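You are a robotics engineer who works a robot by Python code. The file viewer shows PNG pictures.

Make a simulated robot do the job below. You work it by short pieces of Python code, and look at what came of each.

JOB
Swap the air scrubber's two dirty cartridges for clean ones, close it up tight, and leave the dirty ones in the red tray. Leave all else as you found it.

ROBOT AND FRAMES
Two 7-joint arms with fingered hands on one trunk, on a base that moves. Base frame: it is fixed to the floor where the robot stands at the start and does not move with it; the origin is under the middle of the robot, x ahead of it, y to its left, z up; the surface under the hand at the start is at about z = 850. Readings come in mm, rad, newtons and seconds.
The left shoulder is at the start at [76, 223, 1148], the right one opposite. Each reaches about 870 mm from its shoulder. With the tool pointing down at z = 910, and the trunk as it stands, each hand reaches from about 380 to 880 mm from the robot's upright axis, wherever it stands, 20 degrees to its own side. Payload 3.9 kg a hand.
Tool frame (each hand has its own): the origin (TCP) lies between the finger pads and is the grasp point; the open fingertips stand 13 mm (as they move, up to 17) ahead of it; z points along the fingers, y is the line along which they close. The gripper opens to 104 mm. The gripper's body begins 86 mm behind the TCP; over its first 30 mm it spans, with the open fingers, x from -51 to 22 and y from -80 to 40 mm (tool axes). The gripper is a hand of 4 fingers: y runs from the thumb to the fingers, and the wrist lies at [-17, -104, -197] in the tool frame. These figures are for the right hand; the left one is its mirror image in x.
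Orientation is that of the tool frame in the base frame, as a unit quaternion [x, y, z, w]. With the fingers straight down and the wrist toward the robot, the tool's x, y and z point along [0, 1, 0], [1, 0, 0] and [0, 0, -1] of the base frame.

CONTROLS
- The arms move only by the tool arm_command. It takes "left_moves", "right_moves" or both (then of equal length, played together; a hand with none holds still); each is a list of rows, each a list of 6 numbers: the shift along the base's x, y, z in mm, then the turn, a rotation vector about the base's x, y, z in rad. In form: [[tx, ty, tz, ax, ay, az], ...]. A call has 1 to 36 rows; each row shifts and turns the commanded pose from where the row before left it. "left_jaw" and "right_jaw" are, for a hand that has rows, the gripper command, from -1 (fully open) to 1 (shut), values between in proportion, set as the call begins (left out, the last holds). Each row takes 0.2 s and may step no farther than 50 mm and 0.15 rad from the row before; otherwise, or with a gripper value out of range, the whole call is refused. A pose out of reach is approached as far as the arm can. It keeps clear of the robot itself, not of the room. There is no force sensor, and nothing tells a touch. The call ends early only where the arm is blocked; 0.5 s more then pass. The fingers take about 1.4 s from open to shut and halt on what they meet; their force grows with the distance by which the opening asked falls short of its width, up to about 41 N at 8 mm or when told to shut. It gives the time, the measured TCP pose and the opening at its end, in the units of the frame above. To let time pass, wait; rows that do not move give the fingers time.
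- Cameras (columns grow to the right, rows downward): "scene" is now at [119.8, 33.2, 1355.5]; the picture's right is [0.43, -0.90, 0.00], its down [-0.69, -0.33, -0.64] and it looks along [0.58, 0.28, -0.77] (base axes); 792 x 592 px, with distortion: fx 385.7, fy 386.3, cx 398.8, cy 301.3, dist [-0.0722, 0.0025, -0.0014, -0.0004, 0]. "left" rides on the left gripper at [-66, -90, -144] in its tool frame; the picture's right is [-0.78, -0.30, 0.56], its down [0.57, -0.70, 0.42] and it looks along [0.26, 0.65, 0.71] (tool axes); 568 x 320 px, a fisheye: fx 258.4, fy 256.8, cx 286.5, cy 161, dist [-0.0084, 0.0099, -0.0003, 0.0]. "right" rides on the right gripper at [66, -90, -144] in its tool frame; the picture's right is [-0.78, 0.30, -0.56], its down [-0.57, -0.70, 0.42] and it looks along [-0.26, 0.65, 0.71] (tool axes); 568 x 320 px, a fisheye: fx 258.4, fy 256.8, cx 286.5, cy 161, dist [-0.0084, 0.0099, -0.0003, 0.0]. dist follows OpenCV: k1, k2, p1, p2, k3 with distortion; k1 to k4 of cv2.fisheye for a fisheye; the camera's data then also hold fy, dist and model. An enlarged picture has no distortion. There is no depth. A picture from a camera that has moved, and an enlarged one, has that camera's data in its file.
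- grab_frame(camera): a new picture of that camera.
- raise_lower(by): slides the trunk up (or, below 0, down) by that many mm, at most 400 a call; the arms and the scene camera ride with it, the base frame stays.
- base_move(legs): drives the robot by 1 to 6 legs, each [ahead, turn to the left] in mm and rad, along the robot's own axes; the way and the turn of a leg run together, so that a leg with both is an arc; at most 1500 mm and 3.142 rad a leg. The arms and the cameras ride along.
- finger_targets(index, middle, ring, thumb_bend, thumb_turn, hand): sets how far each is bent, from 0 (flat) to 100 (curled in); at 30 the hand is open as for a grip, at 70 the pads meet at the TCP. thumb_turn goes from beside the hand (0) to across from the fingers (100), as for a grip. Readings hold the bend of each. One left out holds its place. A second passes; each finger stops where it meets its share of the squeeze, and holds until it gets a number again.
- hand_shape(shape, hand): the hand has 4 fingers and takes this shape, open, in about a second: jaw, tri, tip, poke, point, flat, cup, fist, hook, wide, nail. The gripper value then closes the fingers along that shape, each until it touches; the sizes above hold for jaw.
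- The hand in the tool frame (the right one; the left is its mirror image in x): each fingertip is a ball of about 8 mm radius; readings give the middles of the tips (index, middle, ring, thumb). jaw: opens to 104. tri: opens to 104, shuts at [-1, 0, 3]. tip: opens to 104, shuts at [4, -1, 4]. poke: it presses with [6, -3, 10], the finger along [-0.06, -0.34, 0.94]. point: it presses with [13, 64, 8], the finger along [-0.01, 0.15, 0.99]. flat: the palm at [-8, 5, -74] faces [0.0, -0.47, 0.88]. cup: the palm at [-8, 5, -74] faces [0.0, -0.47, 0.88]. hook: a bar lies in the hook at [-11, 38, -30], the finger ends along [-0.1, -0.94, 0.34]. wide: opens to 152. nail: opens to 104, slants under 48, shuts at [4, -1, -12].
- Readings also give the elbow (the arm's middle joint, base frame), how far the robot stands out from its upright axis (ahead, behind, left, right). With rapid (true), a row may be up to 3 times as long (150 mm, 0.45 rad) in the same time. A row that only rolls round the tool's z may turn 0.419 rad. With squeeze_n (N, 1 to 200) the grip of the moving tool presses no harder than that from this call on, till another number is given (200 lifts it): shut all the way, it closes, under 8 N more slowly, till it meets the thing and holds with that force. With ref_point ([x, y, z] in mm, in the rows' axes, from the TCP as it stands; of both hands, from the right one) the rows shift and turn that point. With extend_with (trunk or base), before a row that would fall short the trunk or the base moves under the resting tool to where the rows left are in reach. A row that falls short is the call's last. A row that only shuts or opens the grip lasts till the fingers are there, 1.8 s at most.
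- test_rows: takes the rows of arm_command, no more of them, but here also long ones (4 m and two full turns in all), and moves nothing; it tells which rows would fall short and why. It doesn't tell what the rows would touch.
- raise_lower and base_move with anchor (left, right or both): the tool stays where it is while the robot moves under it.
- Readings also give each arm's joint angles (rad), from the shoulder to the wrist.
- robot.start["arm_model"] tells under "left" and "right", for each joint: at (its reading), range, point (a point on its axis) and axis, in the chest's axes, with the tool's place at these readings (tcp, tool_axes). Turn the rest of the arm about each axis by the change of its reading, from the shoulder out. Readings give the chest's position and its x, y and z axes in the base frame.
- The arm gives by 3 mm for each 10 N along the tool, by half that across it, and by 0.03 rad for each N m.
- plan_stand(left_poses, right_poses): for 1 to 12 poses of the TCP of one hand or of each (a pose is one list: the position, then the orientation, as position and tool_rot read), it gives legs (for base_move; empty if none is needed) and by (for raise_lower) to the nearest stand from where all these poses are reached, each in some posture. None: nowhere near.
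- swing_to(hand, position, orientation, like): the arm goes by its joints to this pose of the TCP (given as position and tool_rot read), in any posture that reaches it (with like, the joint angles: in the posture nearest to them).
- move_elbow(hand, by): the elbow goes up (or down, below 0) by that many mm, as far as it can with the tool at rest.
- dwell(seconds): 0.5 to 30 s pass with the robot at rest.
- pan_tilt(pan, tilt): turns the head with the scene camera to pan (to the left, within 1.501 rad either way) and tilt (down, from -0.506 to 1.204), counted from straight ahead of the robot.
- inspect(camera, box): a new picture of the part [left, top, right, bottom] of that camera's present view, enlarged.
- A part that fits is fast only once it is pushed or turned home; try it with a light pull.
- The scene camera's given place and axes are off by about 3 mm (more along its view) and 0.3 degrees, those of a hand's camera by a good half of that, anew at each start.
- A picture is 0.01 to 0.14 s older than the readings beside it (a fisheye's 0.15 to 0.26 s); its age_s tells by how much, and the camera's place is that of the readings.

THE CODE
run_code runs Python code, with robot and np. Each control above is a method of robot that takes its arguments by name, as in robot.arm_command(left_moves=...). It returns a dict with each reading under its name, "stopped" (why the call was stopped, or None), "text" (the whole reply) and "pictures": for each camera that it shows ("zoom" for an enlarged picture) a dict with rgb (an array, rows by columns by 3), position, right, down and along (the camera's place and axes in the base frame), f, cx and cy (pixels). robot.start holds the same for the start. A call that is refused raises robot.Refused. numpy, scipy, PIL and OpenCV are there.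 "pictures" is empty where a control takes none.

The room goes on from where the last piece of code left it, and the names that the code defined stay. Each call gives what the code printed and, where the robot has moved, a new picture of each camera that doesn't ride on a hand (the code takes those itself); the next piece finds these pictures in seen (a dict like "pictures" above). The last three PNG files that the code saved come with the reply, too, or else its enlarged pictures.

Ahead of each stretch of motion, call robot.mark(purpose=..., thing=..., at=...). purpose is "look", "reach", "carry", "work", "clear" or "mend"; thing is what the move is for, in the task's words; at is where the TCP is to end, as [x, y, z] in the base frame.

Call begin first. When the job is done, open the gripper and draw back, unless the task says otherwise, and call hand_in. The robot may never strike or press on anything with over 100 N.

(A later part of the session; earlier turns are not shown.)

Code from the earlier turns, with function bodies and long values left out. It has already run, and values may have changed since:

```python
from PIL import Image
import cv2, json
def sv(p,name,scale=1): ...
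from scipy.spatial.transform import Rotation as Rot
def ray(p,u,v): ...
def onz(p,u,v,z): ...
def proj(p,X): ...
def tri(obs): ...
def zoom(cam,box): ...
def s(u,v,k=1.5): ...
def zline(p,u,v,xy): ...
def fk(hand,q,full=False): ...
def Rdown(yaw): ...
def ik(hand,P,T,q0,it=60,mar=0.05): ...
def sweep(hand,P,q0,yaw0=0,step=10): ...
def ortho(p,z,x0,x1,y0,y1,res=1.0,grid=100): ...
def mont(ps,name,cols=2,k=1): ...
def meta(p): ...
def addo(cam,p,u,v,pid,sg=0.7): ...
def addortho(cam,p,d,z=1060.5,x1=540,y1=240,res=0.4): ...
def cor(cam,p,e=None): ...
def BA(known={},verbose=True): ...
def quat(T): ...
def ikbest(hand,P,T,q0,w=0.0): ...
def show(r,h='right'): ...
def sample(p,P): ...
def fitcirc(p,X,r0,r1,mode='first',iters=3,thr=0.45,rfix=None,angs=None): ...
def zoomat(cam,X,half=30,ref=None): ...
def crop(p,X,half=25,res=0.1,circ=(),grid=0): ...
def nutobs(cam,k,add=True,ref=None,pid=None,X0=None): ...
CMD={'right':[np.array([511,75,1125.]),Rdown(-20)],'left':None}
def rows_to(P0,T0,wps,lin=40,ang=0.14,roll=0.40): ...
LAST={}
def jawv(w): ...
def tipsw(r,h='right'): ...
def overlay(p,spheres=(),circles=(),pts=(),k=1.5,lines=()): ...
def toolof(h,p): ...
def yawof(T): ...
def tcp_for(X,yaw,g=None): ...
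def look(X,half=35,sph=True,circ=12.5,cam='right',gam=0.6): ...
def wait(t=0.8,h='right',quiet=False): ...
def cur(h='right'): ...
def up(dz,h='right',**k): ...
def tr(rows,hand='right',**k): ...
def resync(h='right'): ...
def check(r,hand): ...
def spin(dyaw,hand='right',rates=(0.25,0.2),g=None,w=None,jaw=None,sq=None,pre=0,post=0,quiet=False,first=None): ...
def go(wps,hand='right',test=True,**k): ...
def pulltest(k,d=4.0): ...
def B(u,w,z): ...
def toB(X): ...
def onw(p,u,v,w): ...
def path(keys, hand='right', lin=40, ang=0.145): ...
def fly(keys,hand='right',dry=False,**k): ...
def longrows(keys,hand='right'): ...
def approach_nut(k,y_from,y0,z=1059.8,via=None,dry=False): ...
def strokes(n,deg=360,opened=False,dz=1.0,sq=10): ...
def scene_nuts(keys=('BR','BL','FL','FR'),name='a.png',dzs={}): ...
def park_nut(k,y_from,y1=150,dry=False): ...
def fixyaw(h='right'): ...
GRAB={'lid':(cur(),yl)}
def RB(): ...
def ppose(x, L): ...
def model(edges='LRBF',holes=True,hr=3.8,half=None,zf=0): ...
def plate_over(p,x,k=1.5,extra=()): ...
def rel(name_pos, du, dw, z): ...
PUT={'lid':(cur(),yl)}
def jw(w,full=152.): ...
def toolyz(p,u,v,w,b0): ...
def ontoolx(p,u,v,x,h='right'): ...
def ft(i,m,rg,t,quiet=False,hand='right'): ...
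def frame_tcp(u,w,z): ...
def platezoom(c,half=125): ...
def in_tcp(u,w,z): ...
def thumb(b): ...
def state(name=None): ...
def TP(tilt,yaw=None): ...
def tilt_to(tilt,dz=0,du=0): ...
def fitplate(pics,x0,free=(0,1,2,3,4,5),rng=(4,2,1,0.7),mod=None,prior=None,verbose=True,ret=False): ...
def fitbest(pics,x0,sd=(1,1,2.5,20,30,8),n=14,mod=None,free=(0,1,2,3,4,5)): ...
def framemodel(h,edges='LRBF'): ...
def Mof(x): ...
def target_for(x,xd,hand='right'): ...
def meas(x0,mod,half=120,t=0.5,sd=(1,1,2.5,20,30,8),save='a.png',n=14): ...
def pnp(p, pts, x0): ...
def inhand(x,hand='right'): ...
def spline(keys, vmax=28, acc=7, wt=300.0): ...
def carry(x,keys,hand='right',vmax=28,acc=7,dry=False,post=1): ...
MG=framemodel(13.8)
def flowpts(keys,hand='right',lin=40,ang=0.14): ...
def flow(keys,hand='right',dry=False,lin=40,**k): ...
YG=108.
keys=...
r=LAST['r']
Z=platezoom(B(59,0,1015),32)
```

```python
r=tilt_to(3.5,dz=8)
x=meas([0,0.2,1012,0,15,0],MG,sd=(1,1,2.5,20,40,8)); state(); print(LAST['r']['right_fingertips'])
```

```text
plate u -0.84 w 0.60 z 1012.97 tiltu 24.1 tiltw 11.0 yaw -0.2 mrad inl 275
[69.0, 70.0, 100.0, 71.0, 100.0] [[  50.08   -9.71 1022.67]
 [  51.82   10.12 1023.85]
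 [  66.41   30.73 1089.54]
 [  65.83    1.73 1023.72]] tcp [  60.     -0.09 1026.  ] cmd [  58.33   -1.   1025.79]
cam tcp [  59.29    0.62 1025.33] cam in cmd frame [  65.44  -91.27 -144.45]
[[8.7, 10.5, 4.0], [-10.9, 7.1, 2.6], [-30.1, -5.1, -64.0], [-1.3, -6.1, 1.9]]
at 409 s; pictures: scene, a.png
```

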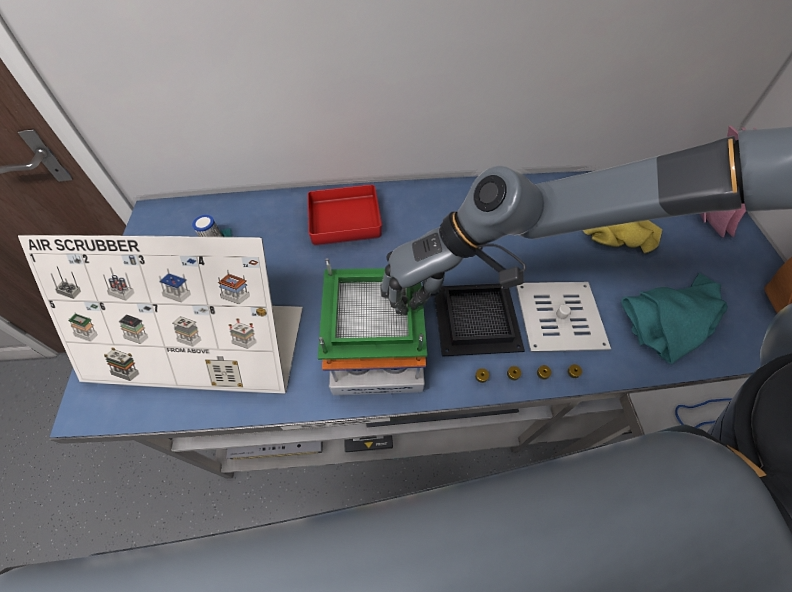

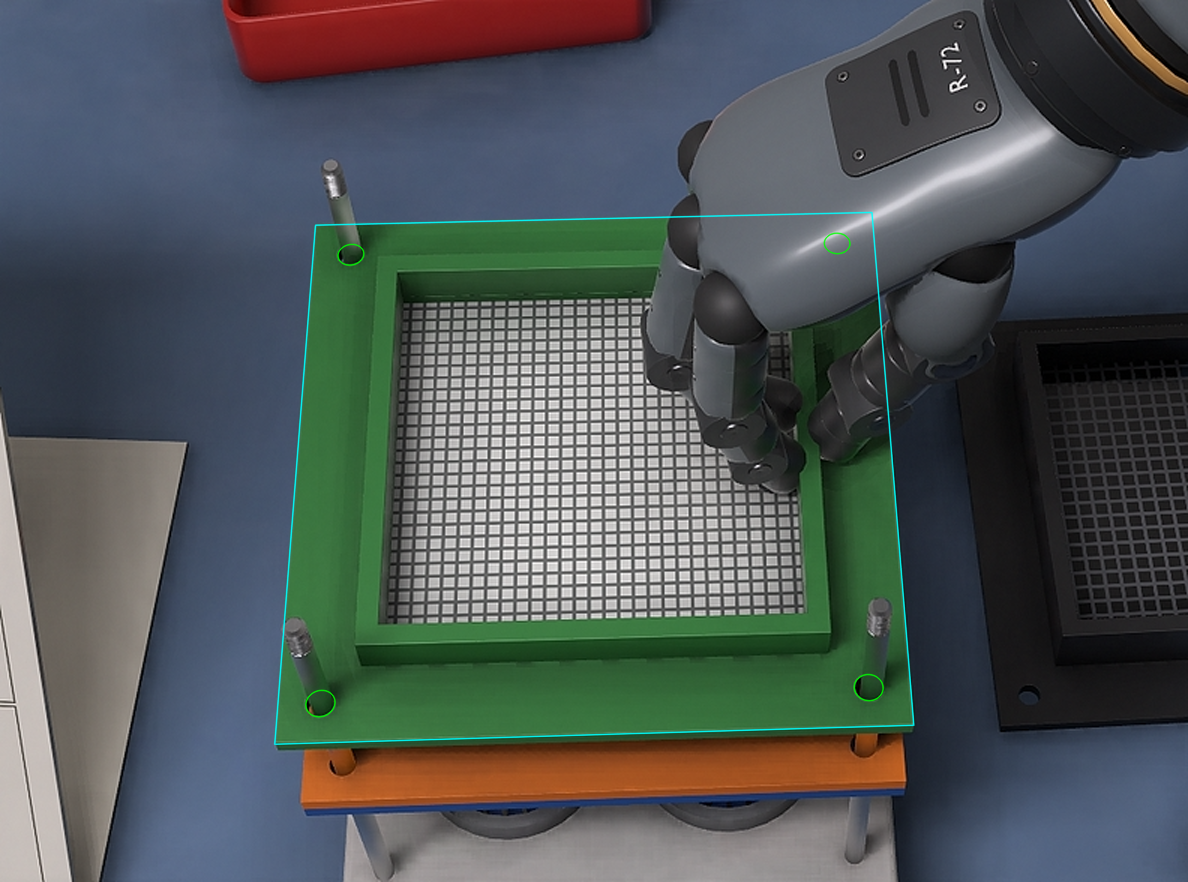

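```python
r=carry(x,[[-0.1,0.3,1020,5,4,0],[-0.1,0.3,1074,5,4,0]],vmax=6,acc=3)
x=meas([0,0.2,1074,5,4,-10],MG,sd=(2,2,2.5,20,30,30),n=24); state(); print(LAST['r']['right_fingertips'])
```

```text
plate u -1.22 w -0.18 z 1073.75 tiltu 10.4 tiltw -10.9 yaw 10.3 mrad inl 341
[69.0, 70.0, 100.0, 71.0, 100.0] [[  50.21   -8.81 1084.9 ]
 [  51.8    11.05 1085.77]
 [  65.4    32.84 1151.29]
 [  65.87    2.75 1085.97]] tcp [  60.02    0.92 1088.2 ] cmd [  58.97   -1.03 1087.26]
cam tcp [  57.64   -0.15 1086.74] cam in cmd frame [  66.14  -88.49 -144.44]
[[8.7, 10.5, 4.0], [-10.9, 7.1, 2.6], [-30.1, -5.1, -64.0], [-1.3, -6.1, 1.9]]
at 412 s; pictures: scene, a.png
```

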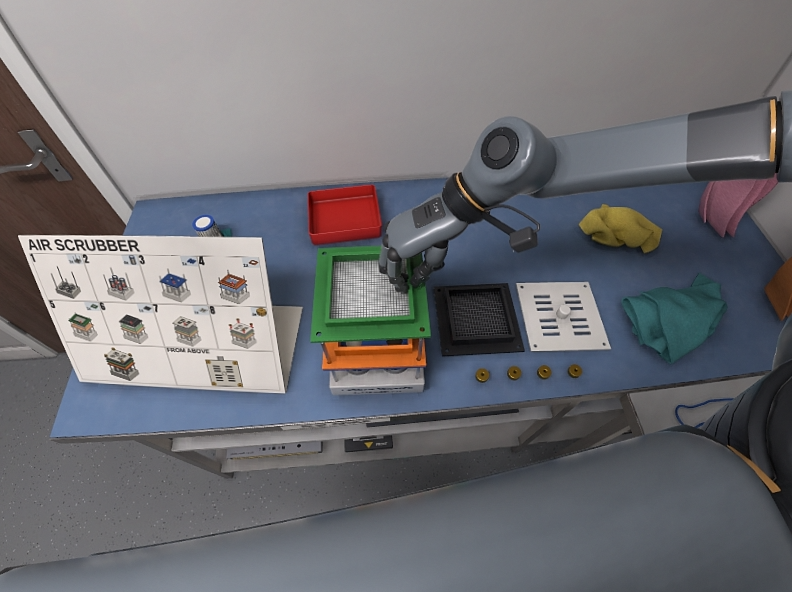

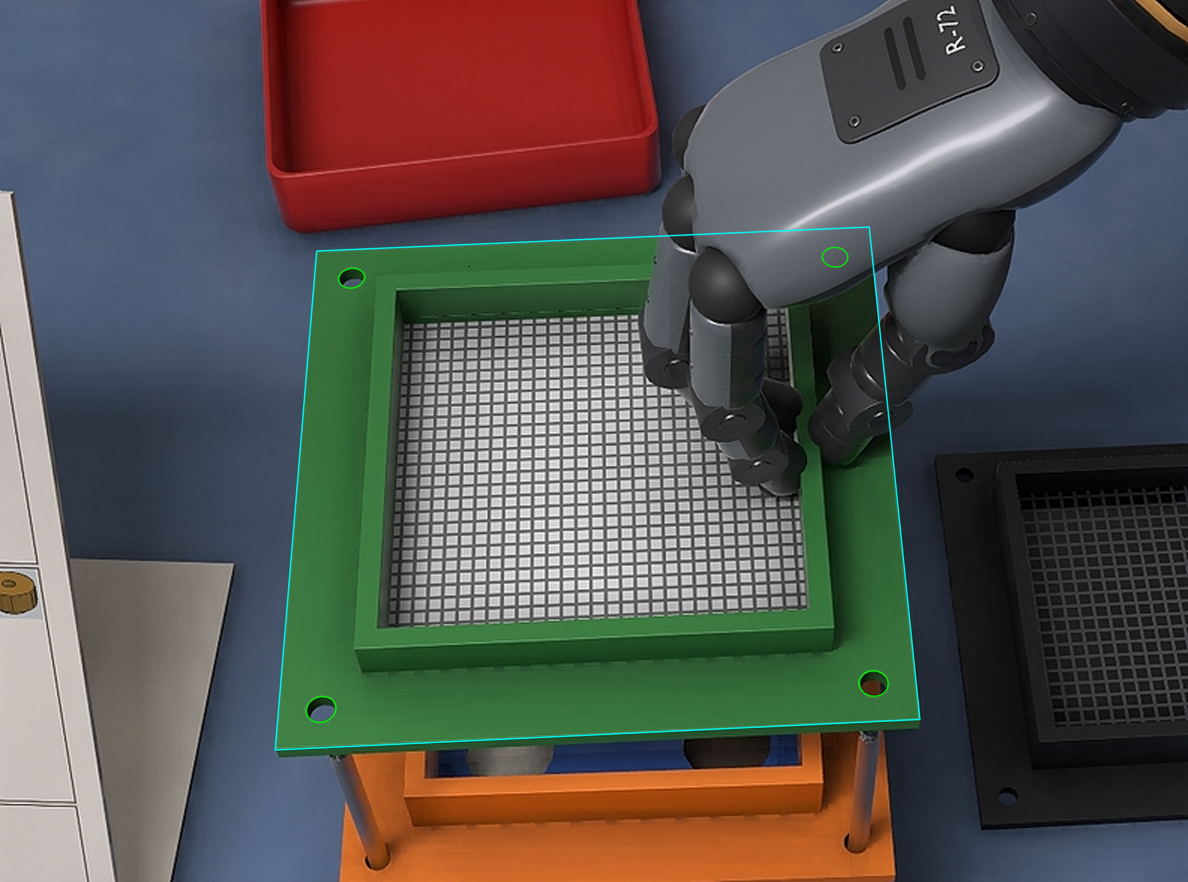

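```python
keys=[[60,15,1082,0,0,10],[150,45,1082,0,0,12],[200,66,1060,0,0,15],[208,71,1000,0,0,17],[208,71,891,0,0,17]]
print(carry(x,keys,dry=True)); GRAB['green']=(inhand(x),x.copy(),CMD['right'][0].copy(),CMD['right'][1].copy())
robot.mark(purpose='carry',thing='green frame onto the black frame',at=[float(v) for v in target_for(x,[208,71,883,0,0,17])[0]])
r=carry(x,keys)
x=meas([208,71,891,0,0,17],MG,sd=(2,2,2.5,20,30,20),n=24); state(); print(LAST['r']['right_fingertips'])
```

```text
(18, 'every row is in reach')
plate u 207.46 w 70.05 z 893.68 tiltu -14.0 tiltw 6.2 yaw -1.7 mrad inl 332
[69.0, 70.0, 100.0, 71.0, 100.0] [[259.    61.81 901.3 ]
 [260.47  81.69 901.81]
 [274.78 104.69 966.76]
 [275.86  72.91 901.9 ]] tcp [268.79  71.67 904.3 ] cmd [268.35  70.68 903.86]
cam tcp [267.43  71.18 903.38] cam in cmd frame [  65.75  -89.2  -144.66]
[[8.7, 10.5, 4.0], [-10.9, 7.1, 2.6], [-30.1, -5.1, -64.0], [-0.6, -7.3, 1.9]]
at 417 s; pictures: scene, a.png
```

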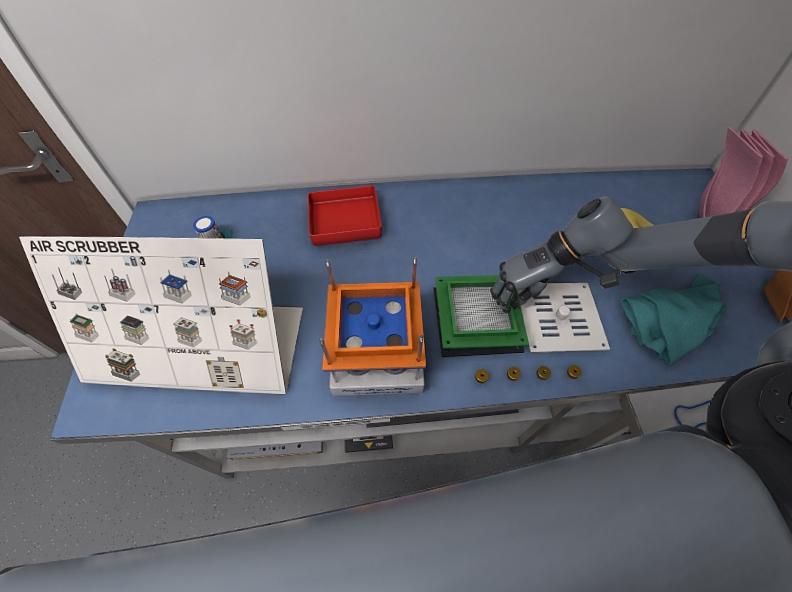

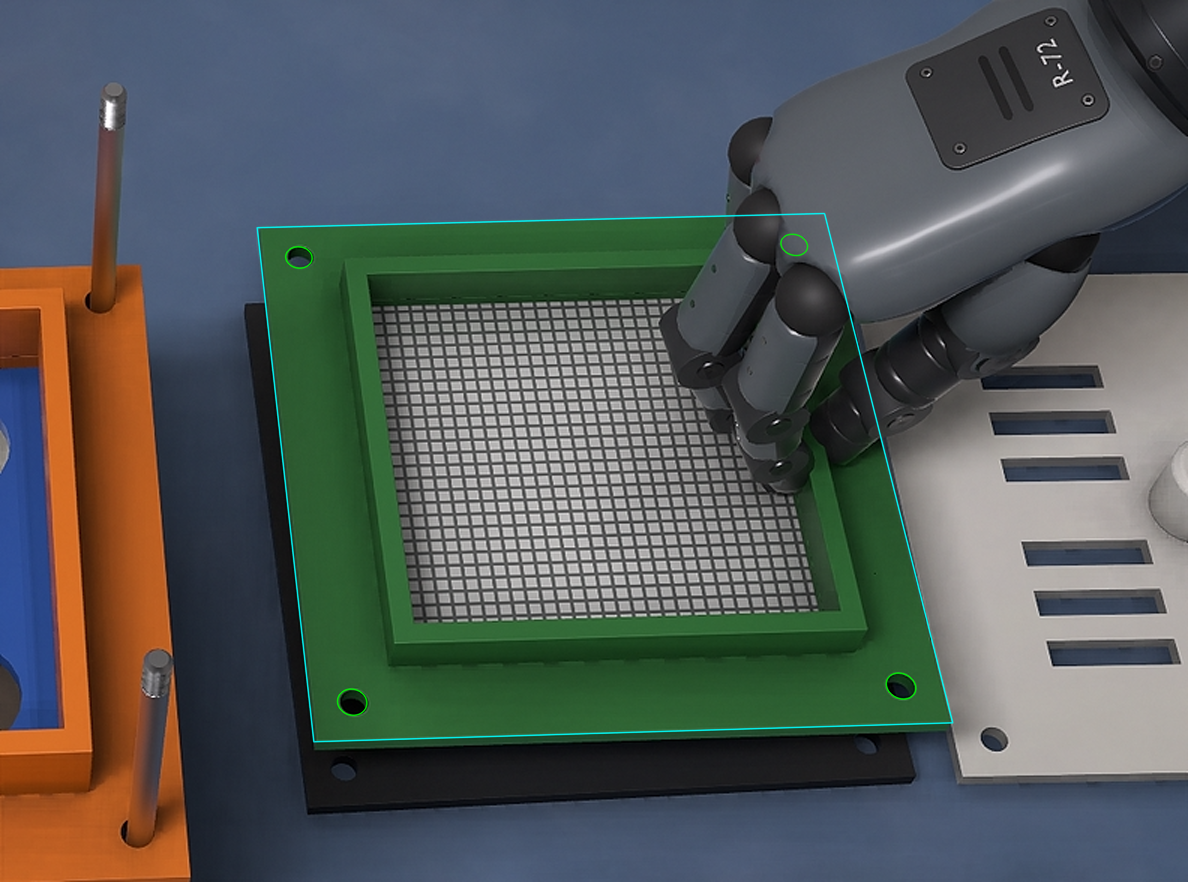

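```python
r=carry(x,[[207.7,71.1,887,0,0,14],[207.7,71.1,882.6,0,0,17]],vmax=4,acc=3)
robot.mark(purpose='clear',thing='green frame',at=[float(v) for v in cur()])
r=go([],w=28,quiet=True)
x=meas([207.7,71.1,883,0,0,17],MG,sd=(1,1,2,10,10,10),n=14,save=None); state()
PUT['green']=(CMD['right'][0].copy(),CMD['right'][1].copy(),x.copy()); Zg=LAST['Z']
MO=framemodel(21.7)
xo=meas([0,0.2,972.8,0,0,0],MO,t=0,save=None)
mont([plate_over(Zg,x,k=1),plate_over(LAST['Z'],xo,k=1)],'b.png',2)
Image.fromarray(plate_over(LAST['Z'],xo,k=1.5,extra=[(B(0,0,968),12)])).save('a.png')
```

```text
plate u 203.80 w 71.72 z 880.71 tiltu -34.6 tiltw 9.0 yaw 13.9 mrad inl 149
[58.0, 58.0, 95.0, 57.0, 100.0] [[245.24  61.3  892.82]
 [243.63  80.84 892.25]
 [274.14 104.41 947.72]
 [296.85  77.2  889.59]] tcp [267.93  72.88 895.2 ] cmd [268.5   72.72 893.17]
cam tcp [265.2   73.69 894.12] cam in cmd frame [  65.81  -87.11 -145.4 ]
plate u -0.67 w 0.71 z 973.52 tiltu 3.3 tiltw -1.1 yaw -0.2 mrad inl 339
at 421 s; pictures: scene, b.png, a.png
```

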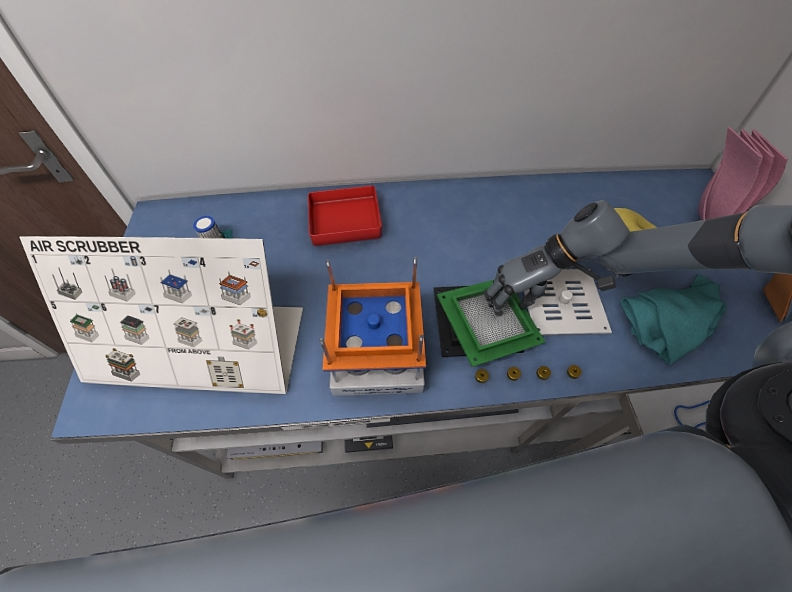

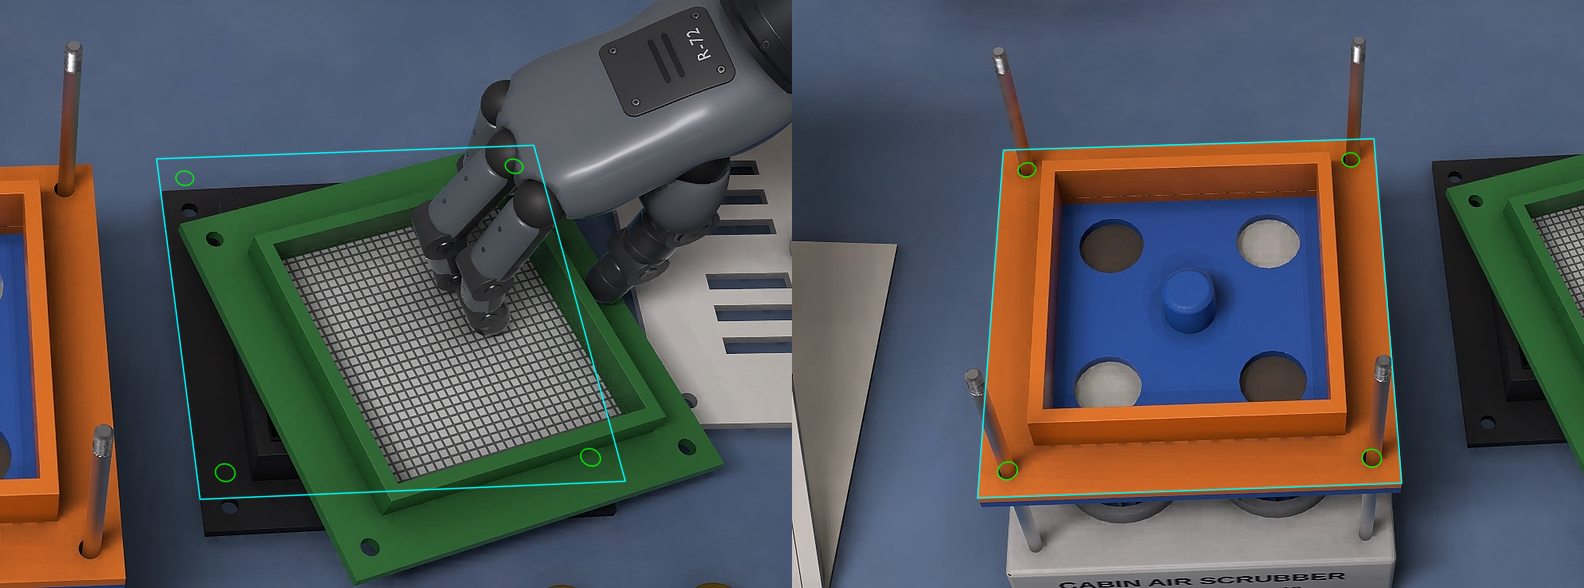

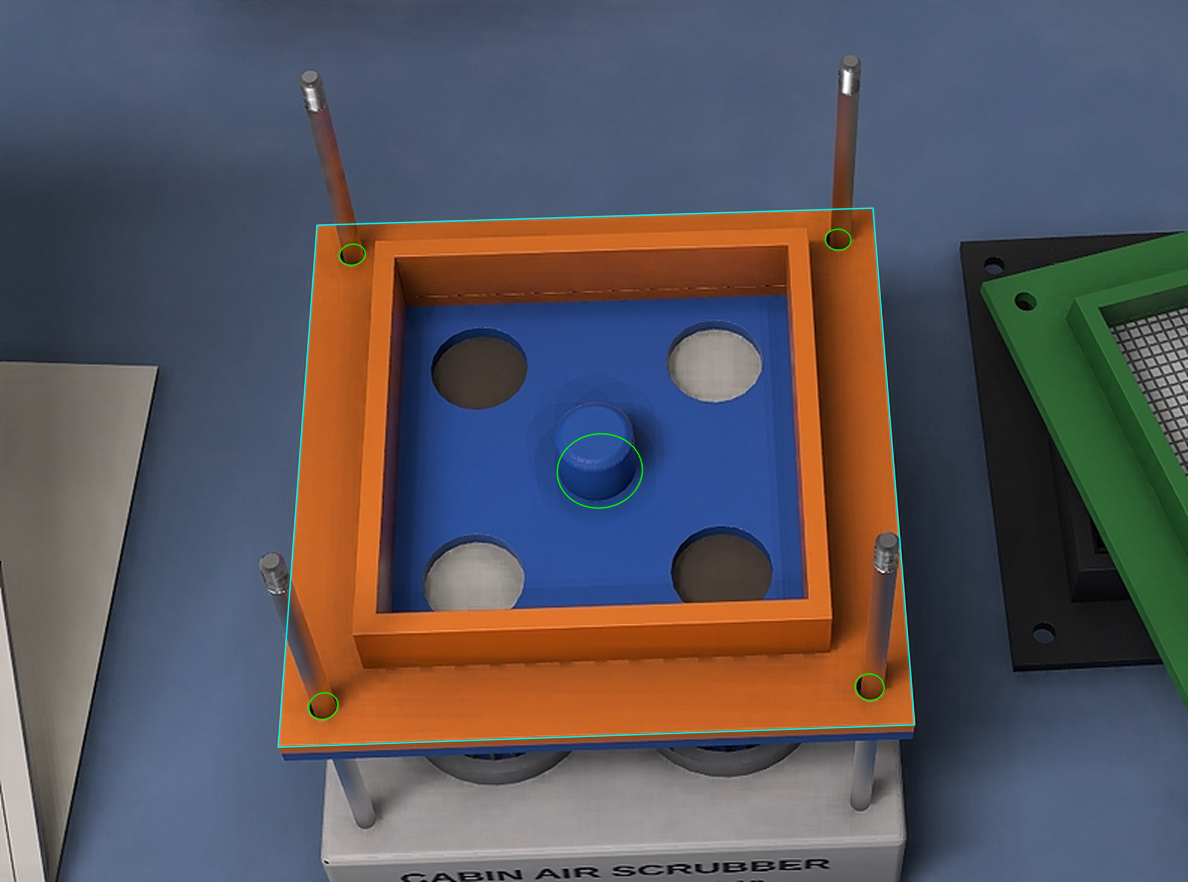

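```python
p=robot.grab_frame(camera='scene')['pictures']['scene']
Z=platezoom(B(300,60,870),230)
Image.fromarray(overlay(Z,k=2)).save('a.png')
ph=robot.grab_frame(camera='right')['pictures']['right']
Image.fromarray(ph['rgb']).resize((1420,800)).save('b.png')
print(LAST['r']['text'][:600])
```

```text
time_s: 420.7
left_position: [249.4, 553.6, 1378.9]
left_tool_rot: [0.559, 0.829, -0.001, 0.0]
left_gripper_width: 103.7
left_shape: jaw
left_bend: [30.0, 30.0, 30.0, 30.0, 98.0]
left_fingertips: [[-11.9, 58.6, 3.9], [10.5, 59.9, 3.9], [36.0, 59.5, 0.4], [0.0, -59.7, 0.9]]
left_joint angles: [0.283, 1.246, 0.616, 2.161, 1.393, -1.936, 0.468]
left_elbow: [-55.8, 515.9, 1285.9]
right_position: [554.4, -115.8, 895.2]
right_tool_rot: [-0.165, 0.986, 0.027, -0.013]
right_gripper_width: 27.5
right_shape: tri
right_bend: [58.0, 58.0, 95.0, 57.0, 100.0]
right_fingertips: [[8.8, 23.7, 3.9], [-10.8, 23.
at 421 s; pictures: a.png, b.png
```

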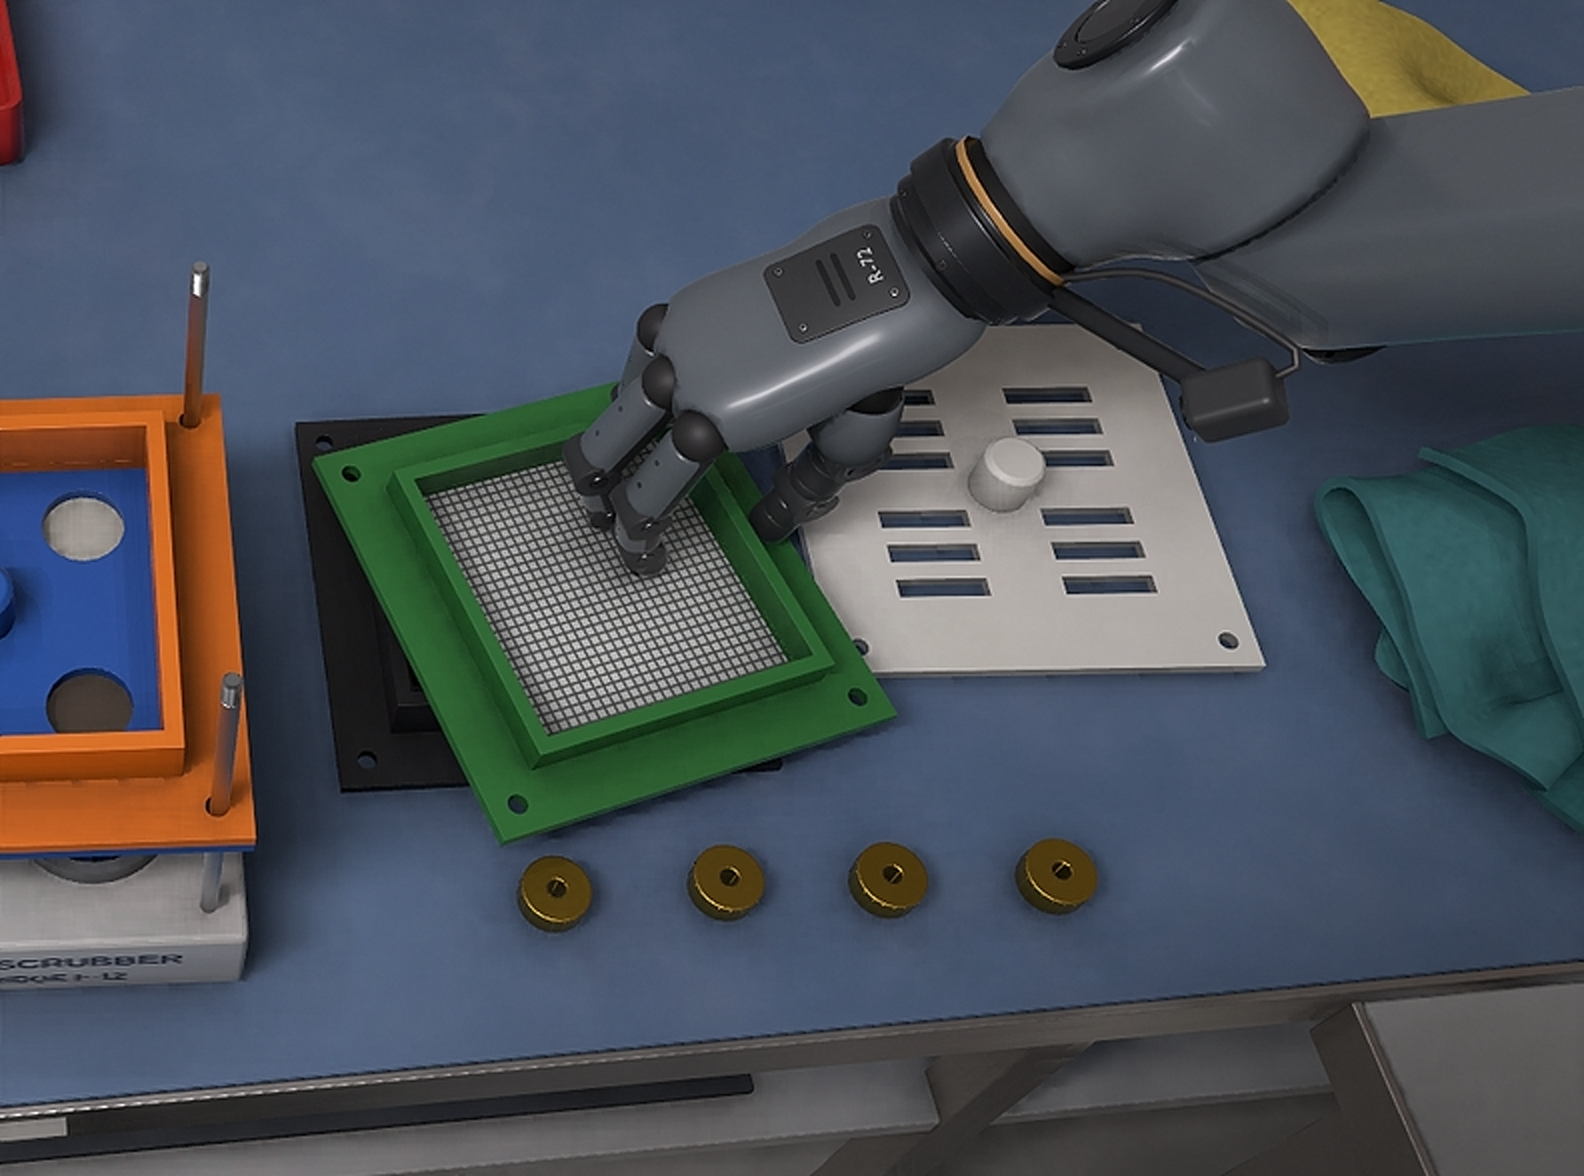

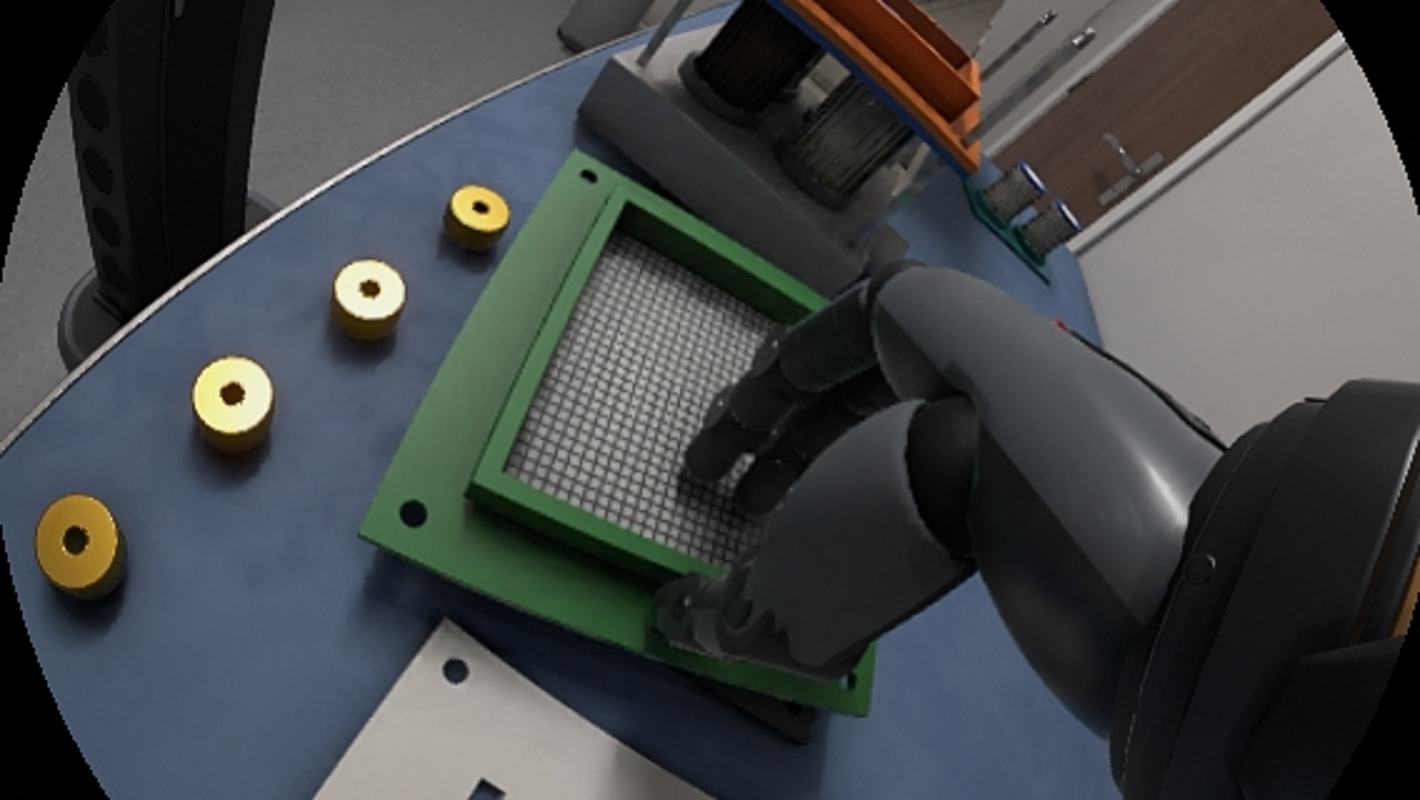

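```python
pc=cor('scene',Z) if False else Z
def pz(u,v,z,p=Z,k=2): return toB(onz(p,(u+.5)/k-.5,(v+.5)/k-.5,z))
print('green',pz(350,473,883),pz(517,804,883),pz(857,696,883))
print('lid',pz(1228,640,854.8),pz(861,648,854.8))
print('black',pz(323,443,855.5),pz(367,760,855.5))
xl=meas([400,110,854.8,0,0,-10],None,t=0,sd=(4,4,1,5,5,20),n=30,save=None); Zl=LAST['Z']
xg=meas([222,57,883,0,0,290],MG,t=0,sd=(4,4,2,20,20,30),n=40,save=None,half=140)
mont([plate_over(LAST['Z'],xg,k=1),plate_over(Zl,xl,k=1)],'b.png',2)
print(LAST['r']['right_fingertips'])
```

```text
green [139.37 108.45 883.  ] [184.43 -34.16 883.  ] [315.17   3.89 883.  ]
lid [477.03  36.71 854.8 ] [333.7   38.53 854.8 ]
black [134.27 141.67 855.5 ] [137.3   -2.15 855.5 ]
plate u 406.96 w 110.31 z 853.84 tiltu -0.4 tiltw -0.0 yaw -18.3 mrad inl 203
plate u 226.05 w 44.58 z 902.25 tiltu -17.1 tiltw 85.1 yaw 304.3 mrad inl 256
[[8.8, 23.7, 3.9], [-10.8, 23.0, 4.1], [-29.7, -6.8, -53.5], [-1.0, -29.5, 3.9]]
at 421 s; pictures: b.png
```

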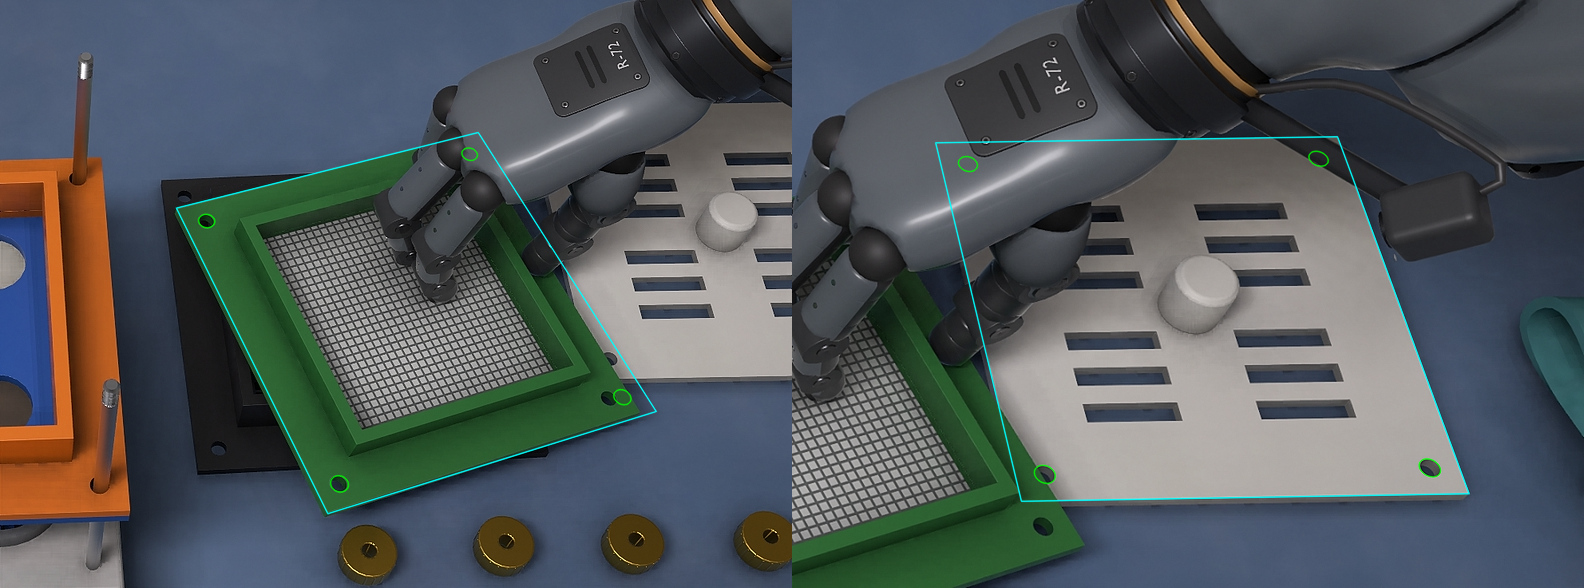

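```python
Z=platezoom(B(0,0,978),60)
im=overlay(Z,k=1.5,circles=[(B(0,0,968),10.5)]+[(B(a*33,b*33,968),13) for a in(-1,1) for b in(-1,1)])
Image.fromarray(im).save('a.png')
for z in (982,984,986,988,990):
    X,rr,fr=fitcirc(Z,B(0,0,z),7,13,angs=np.arange(-90,95,5)); print(z,toB(X),rr,fr)
X,rr,fr=fitcirc(Z,B(0,0,968.3),7,14,angs=np.arange(110,270,5)); print(toB(X),rr,fr)
for a in(-1,1):
  for b in(-1,1):
    X,rr,fr=fitcirc(Z,B(33*a,33*b,968.3),10,17); print(toB(X),rr,fr)
```

```text
982 [ -0.59   3.65 982.  ] 9.103618182256001 0.6486486486486487
984 [ -0.49   2.51 984.  ] 9.07437577613123 0.5945945945945946
986 [ -0.64   1.77 986.  ] 8.571161019123858 0.7567567567567568
988 [ -0.29   0.1  988.  ] 9.058142265567955 0.5945945945945946
990 [ -0.16  -1.07 990.  ] 9.004957025189112 0.6486486486486487
[ -0.56   0.83 968.3 ] 10.581042686464816 0.75
[-34.   -35.13 968.3 ] 13.471218578168354 0.5666666666666667
[-34.64  35.02 968.3 ] 13.902653440150766 0.7444444444444445
[ 33.5  -33.04 968.3 ] 13.923437674494211 0.5555555555555556
[ 34.2  33.5 968.3] 12.392995212912098 0.6444444444444445
at 421 s; pictures: a.png
```

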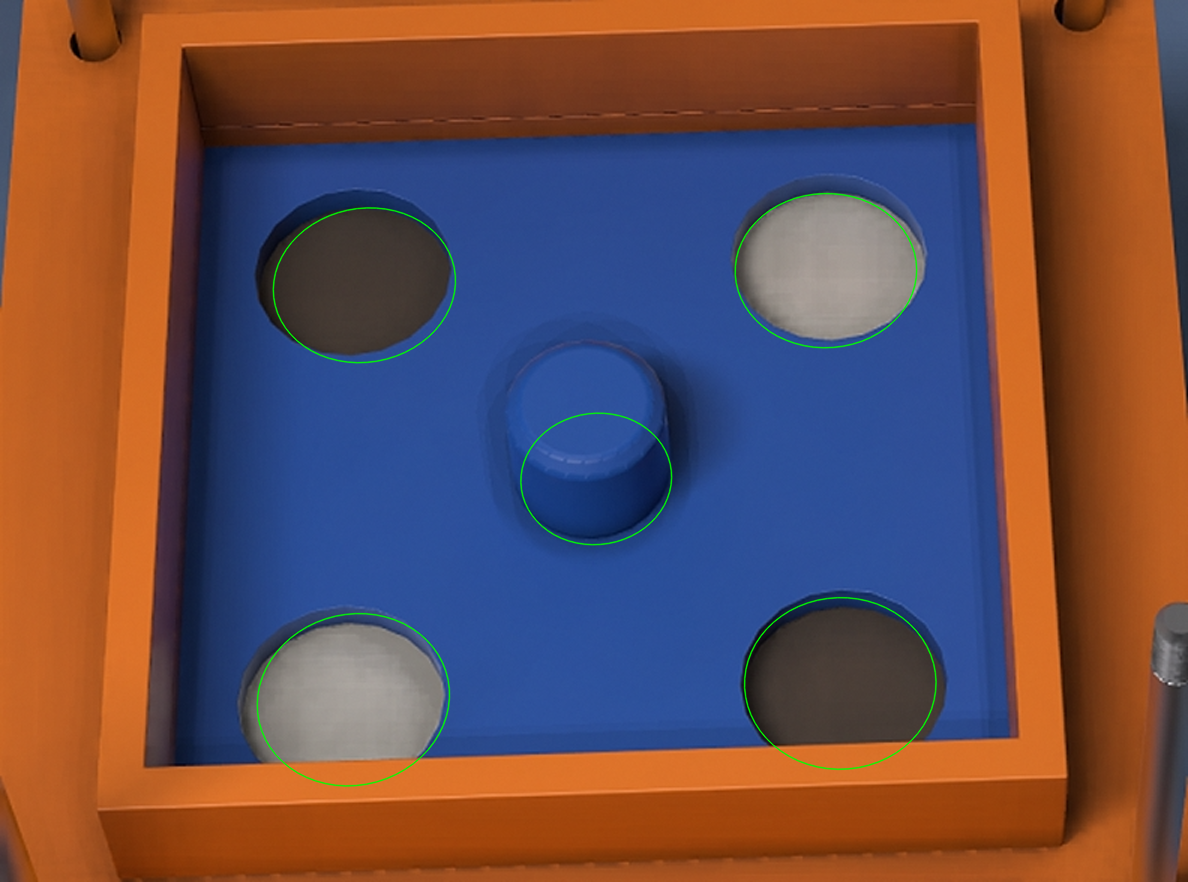

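```python
robot.mark(purpose='clear',thing='green frame',at=[float(v) for v in cur()+[0,0,30]])
r=go([(cur()+[0,0,6],None,3),(cur()+[0,0,14],None,8),(cur()+[0,0,30],None,16)],quiet=True)
KB=B(-0.5,0.7,981.5); YK=131.
keys=[(B(215,45,1000),120),(B(120,8,1035),128),(tcp_for(KB+[0,0,48],YK)+(B(12,0,0)-B(0,0,0)),YK),(tcp_for(KB+[0,0,25],YK),YK,16),(tcp_for(KB,YK),YK,8)]
robot.mark(purpose='reach',thing='blue plate knob',at=[float(x) for x in tcp_for(KB,YK)])
r=flow(keys,w=40,post=1)
wait(0.5,quiet=True); state()
Z=platezoom(B(0,0,980),60)
mont([overlay(Z,[(t,8) for t in tipsw(LAST['r'])],k=1),cv2.resize(look(B(0,0,987),50,circ=10.6),None,fx=0.66,fy=0.66)],'a.png',2)
xg=meas([226,50,883,0,0,300],MG,t=0,sd=(4,4,2,20,20,30),n=40,save='b.png',half=140)
```

```text
t 425.6 stop None pos [426.0, 129.5, 983.1] yaw 130.75 zax [-1.9 -0.7] w 38.9 tips [[9.7, 28.8, 4.2], [-11.2, 28.3, 4.5], [-29.7, -6.8, -53.5], [0.4, -27.8, 2.9]] q [1.396, 0.944, -1.92, 1.641, -0.67, 0.67, 1.536] elb [451.1, -225.5, 1358.8] chest [0.3, 0.2, 1351.2]
[55.0, 55.0, 95.0, 56.0, 100.0] [[ -19.75  -22.78  978.94]
 [ -29.26   -4.16  978.6 ]
 [  -7.23   28.94 1036.54]
 [  25.59   12.36  980.18]] tcp [  0.96  -0.52 983.1 ] cmd [  0.88  -0.37 981.5 ]
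cam tcp [ -0.9    0.   982.92] cam in cmd frame [  65.44  -89.4  -146.  ]
tool [425.92 131.32 982.92] yaw 130.91 [-1.11 -0.25] cmd [425.94 129.5  981.5 ]
plate u 226.62 w 50.71 z 884.17 tiltu -9.3 tiltw 6.4 yaw 318.3 mrad inl 364
at 426 s; pictures: scene, a.png, b.png
```

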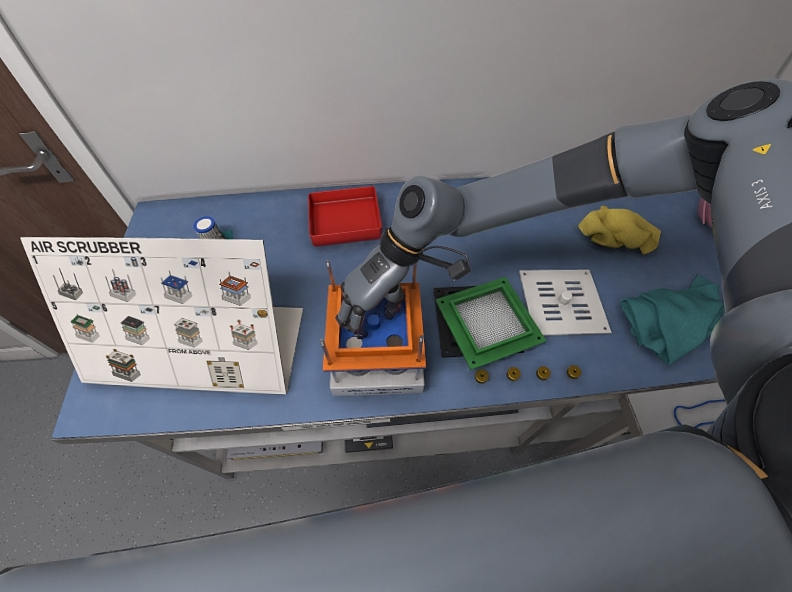

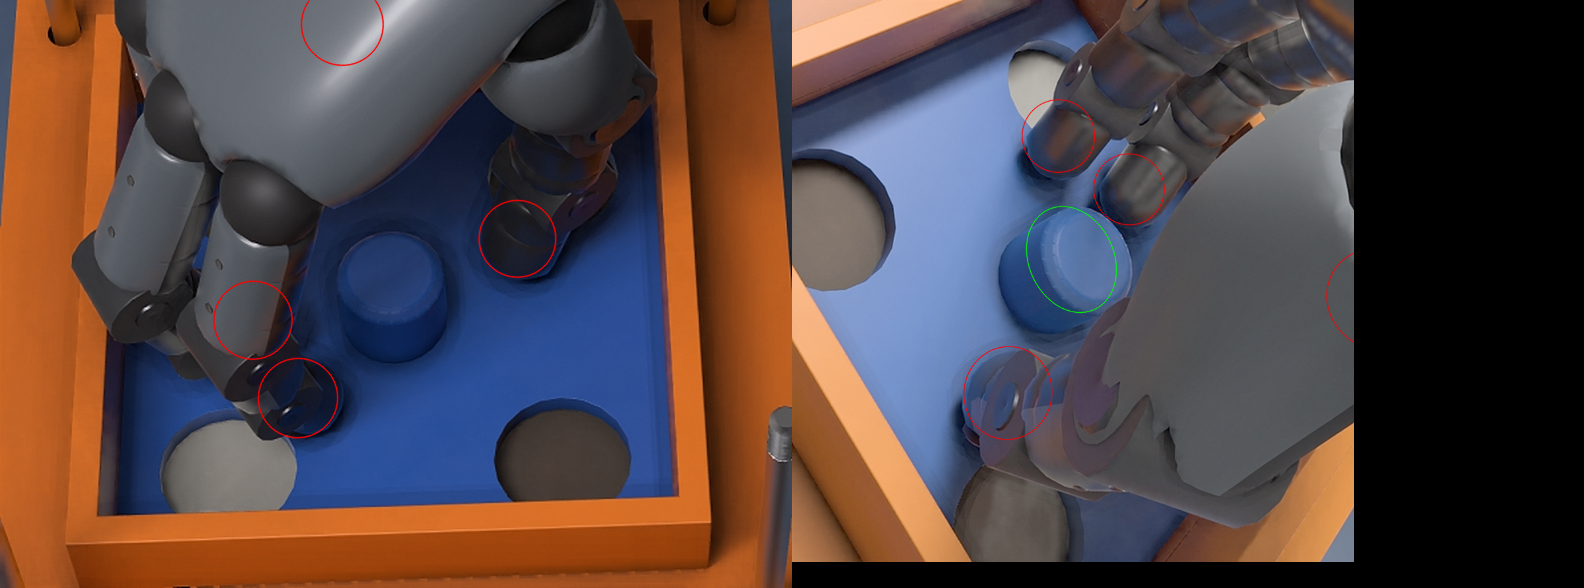

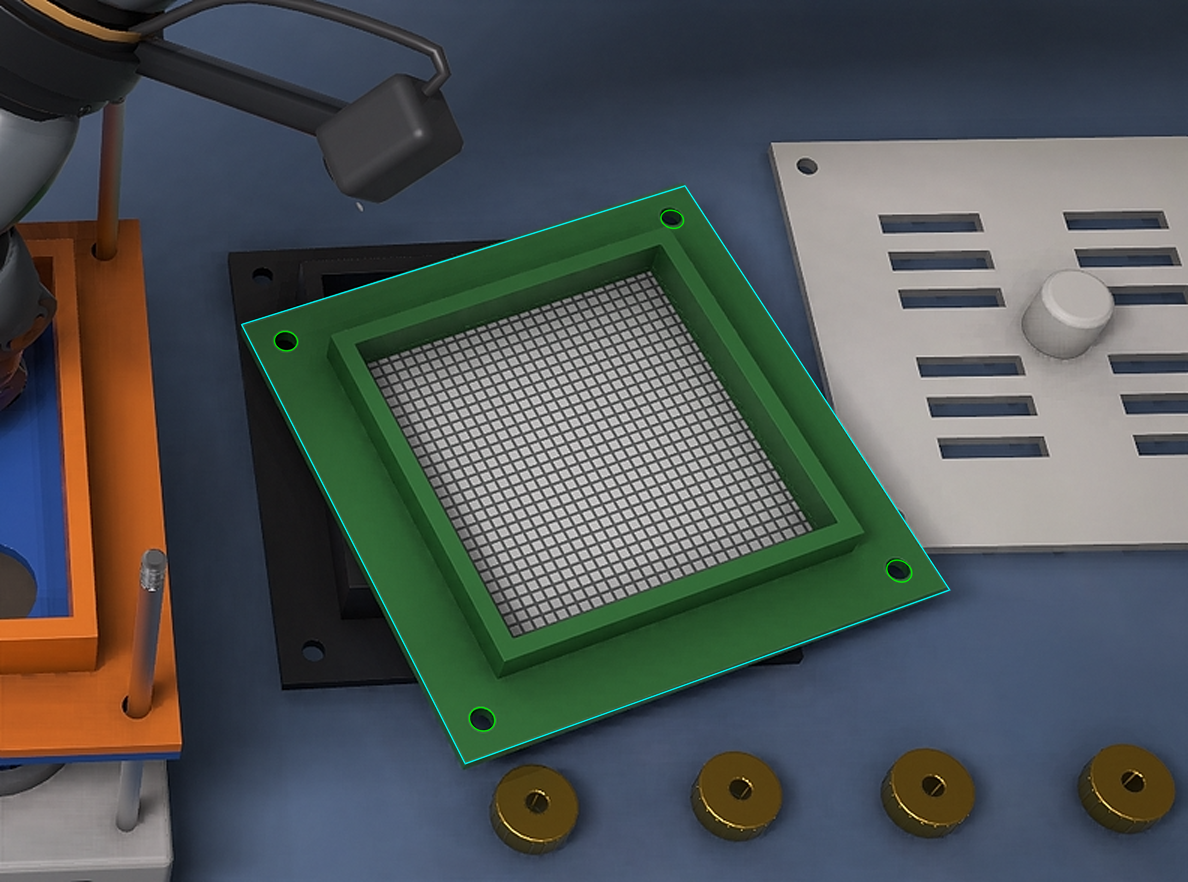

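```python
PUT['green']=xg.copy(); PUT['lid2']=xl.copy()
r=go([],jaw=1,sq=25,quiet=True); print(r['right_gripper_width'],r['right_fingertips'])
GRAB['blue']=(cur(),YK)
robot.mark(purpose='carry',thing='blue plate with the orange frame off the rods',at=[float(v) for v in cur()+[0,0,108]])
r=go([(cur()+[0,0,3],None,3),(cur()+[0,0,14],None,5.5)],post=1,quiet=True)
x=meas([-0.6,0.7,987,0,0,0],MO,sd=(1,1,2,20,20,5)); state(); print(LAST['r']['right_fingertips'])
```

```text
24.7 [[9.0, 19.9, 3.9], [-10.9, 18.9, 4.1], [-29.7, -6.8, -53.5], [-0.1, -21.5, 3.6]]
plate u -0.39 w 0.88 z 981.45 tiltu 5.9 tiltw -27.6 yaw -0.3 mrad inl 312
[65.0, 66.0, 100.0, 64.0, 100.0] [[  -6.79  -13.51  992.15]
 [ -15.96    2.79  991.78]
 [  -8.73   28.27 1060.38]
 [  14.3     7.59  993.88]] tcp [  1.1   -0.35 996.1 ] cmd [  0.88  -0.37 995.5 ]
cam tcp [ -2.    -0.77 994.48] cam in cmd frame [  65.32  -88.05 -143.7 ]
[[7.8, 13.2, 4.0], [-10.9, 13.5, 4.3], [-29.6, -4.9, -64.4], [-0.7, -15.4, 2.2]]
at 429 s; pictures: scene, a.png
```

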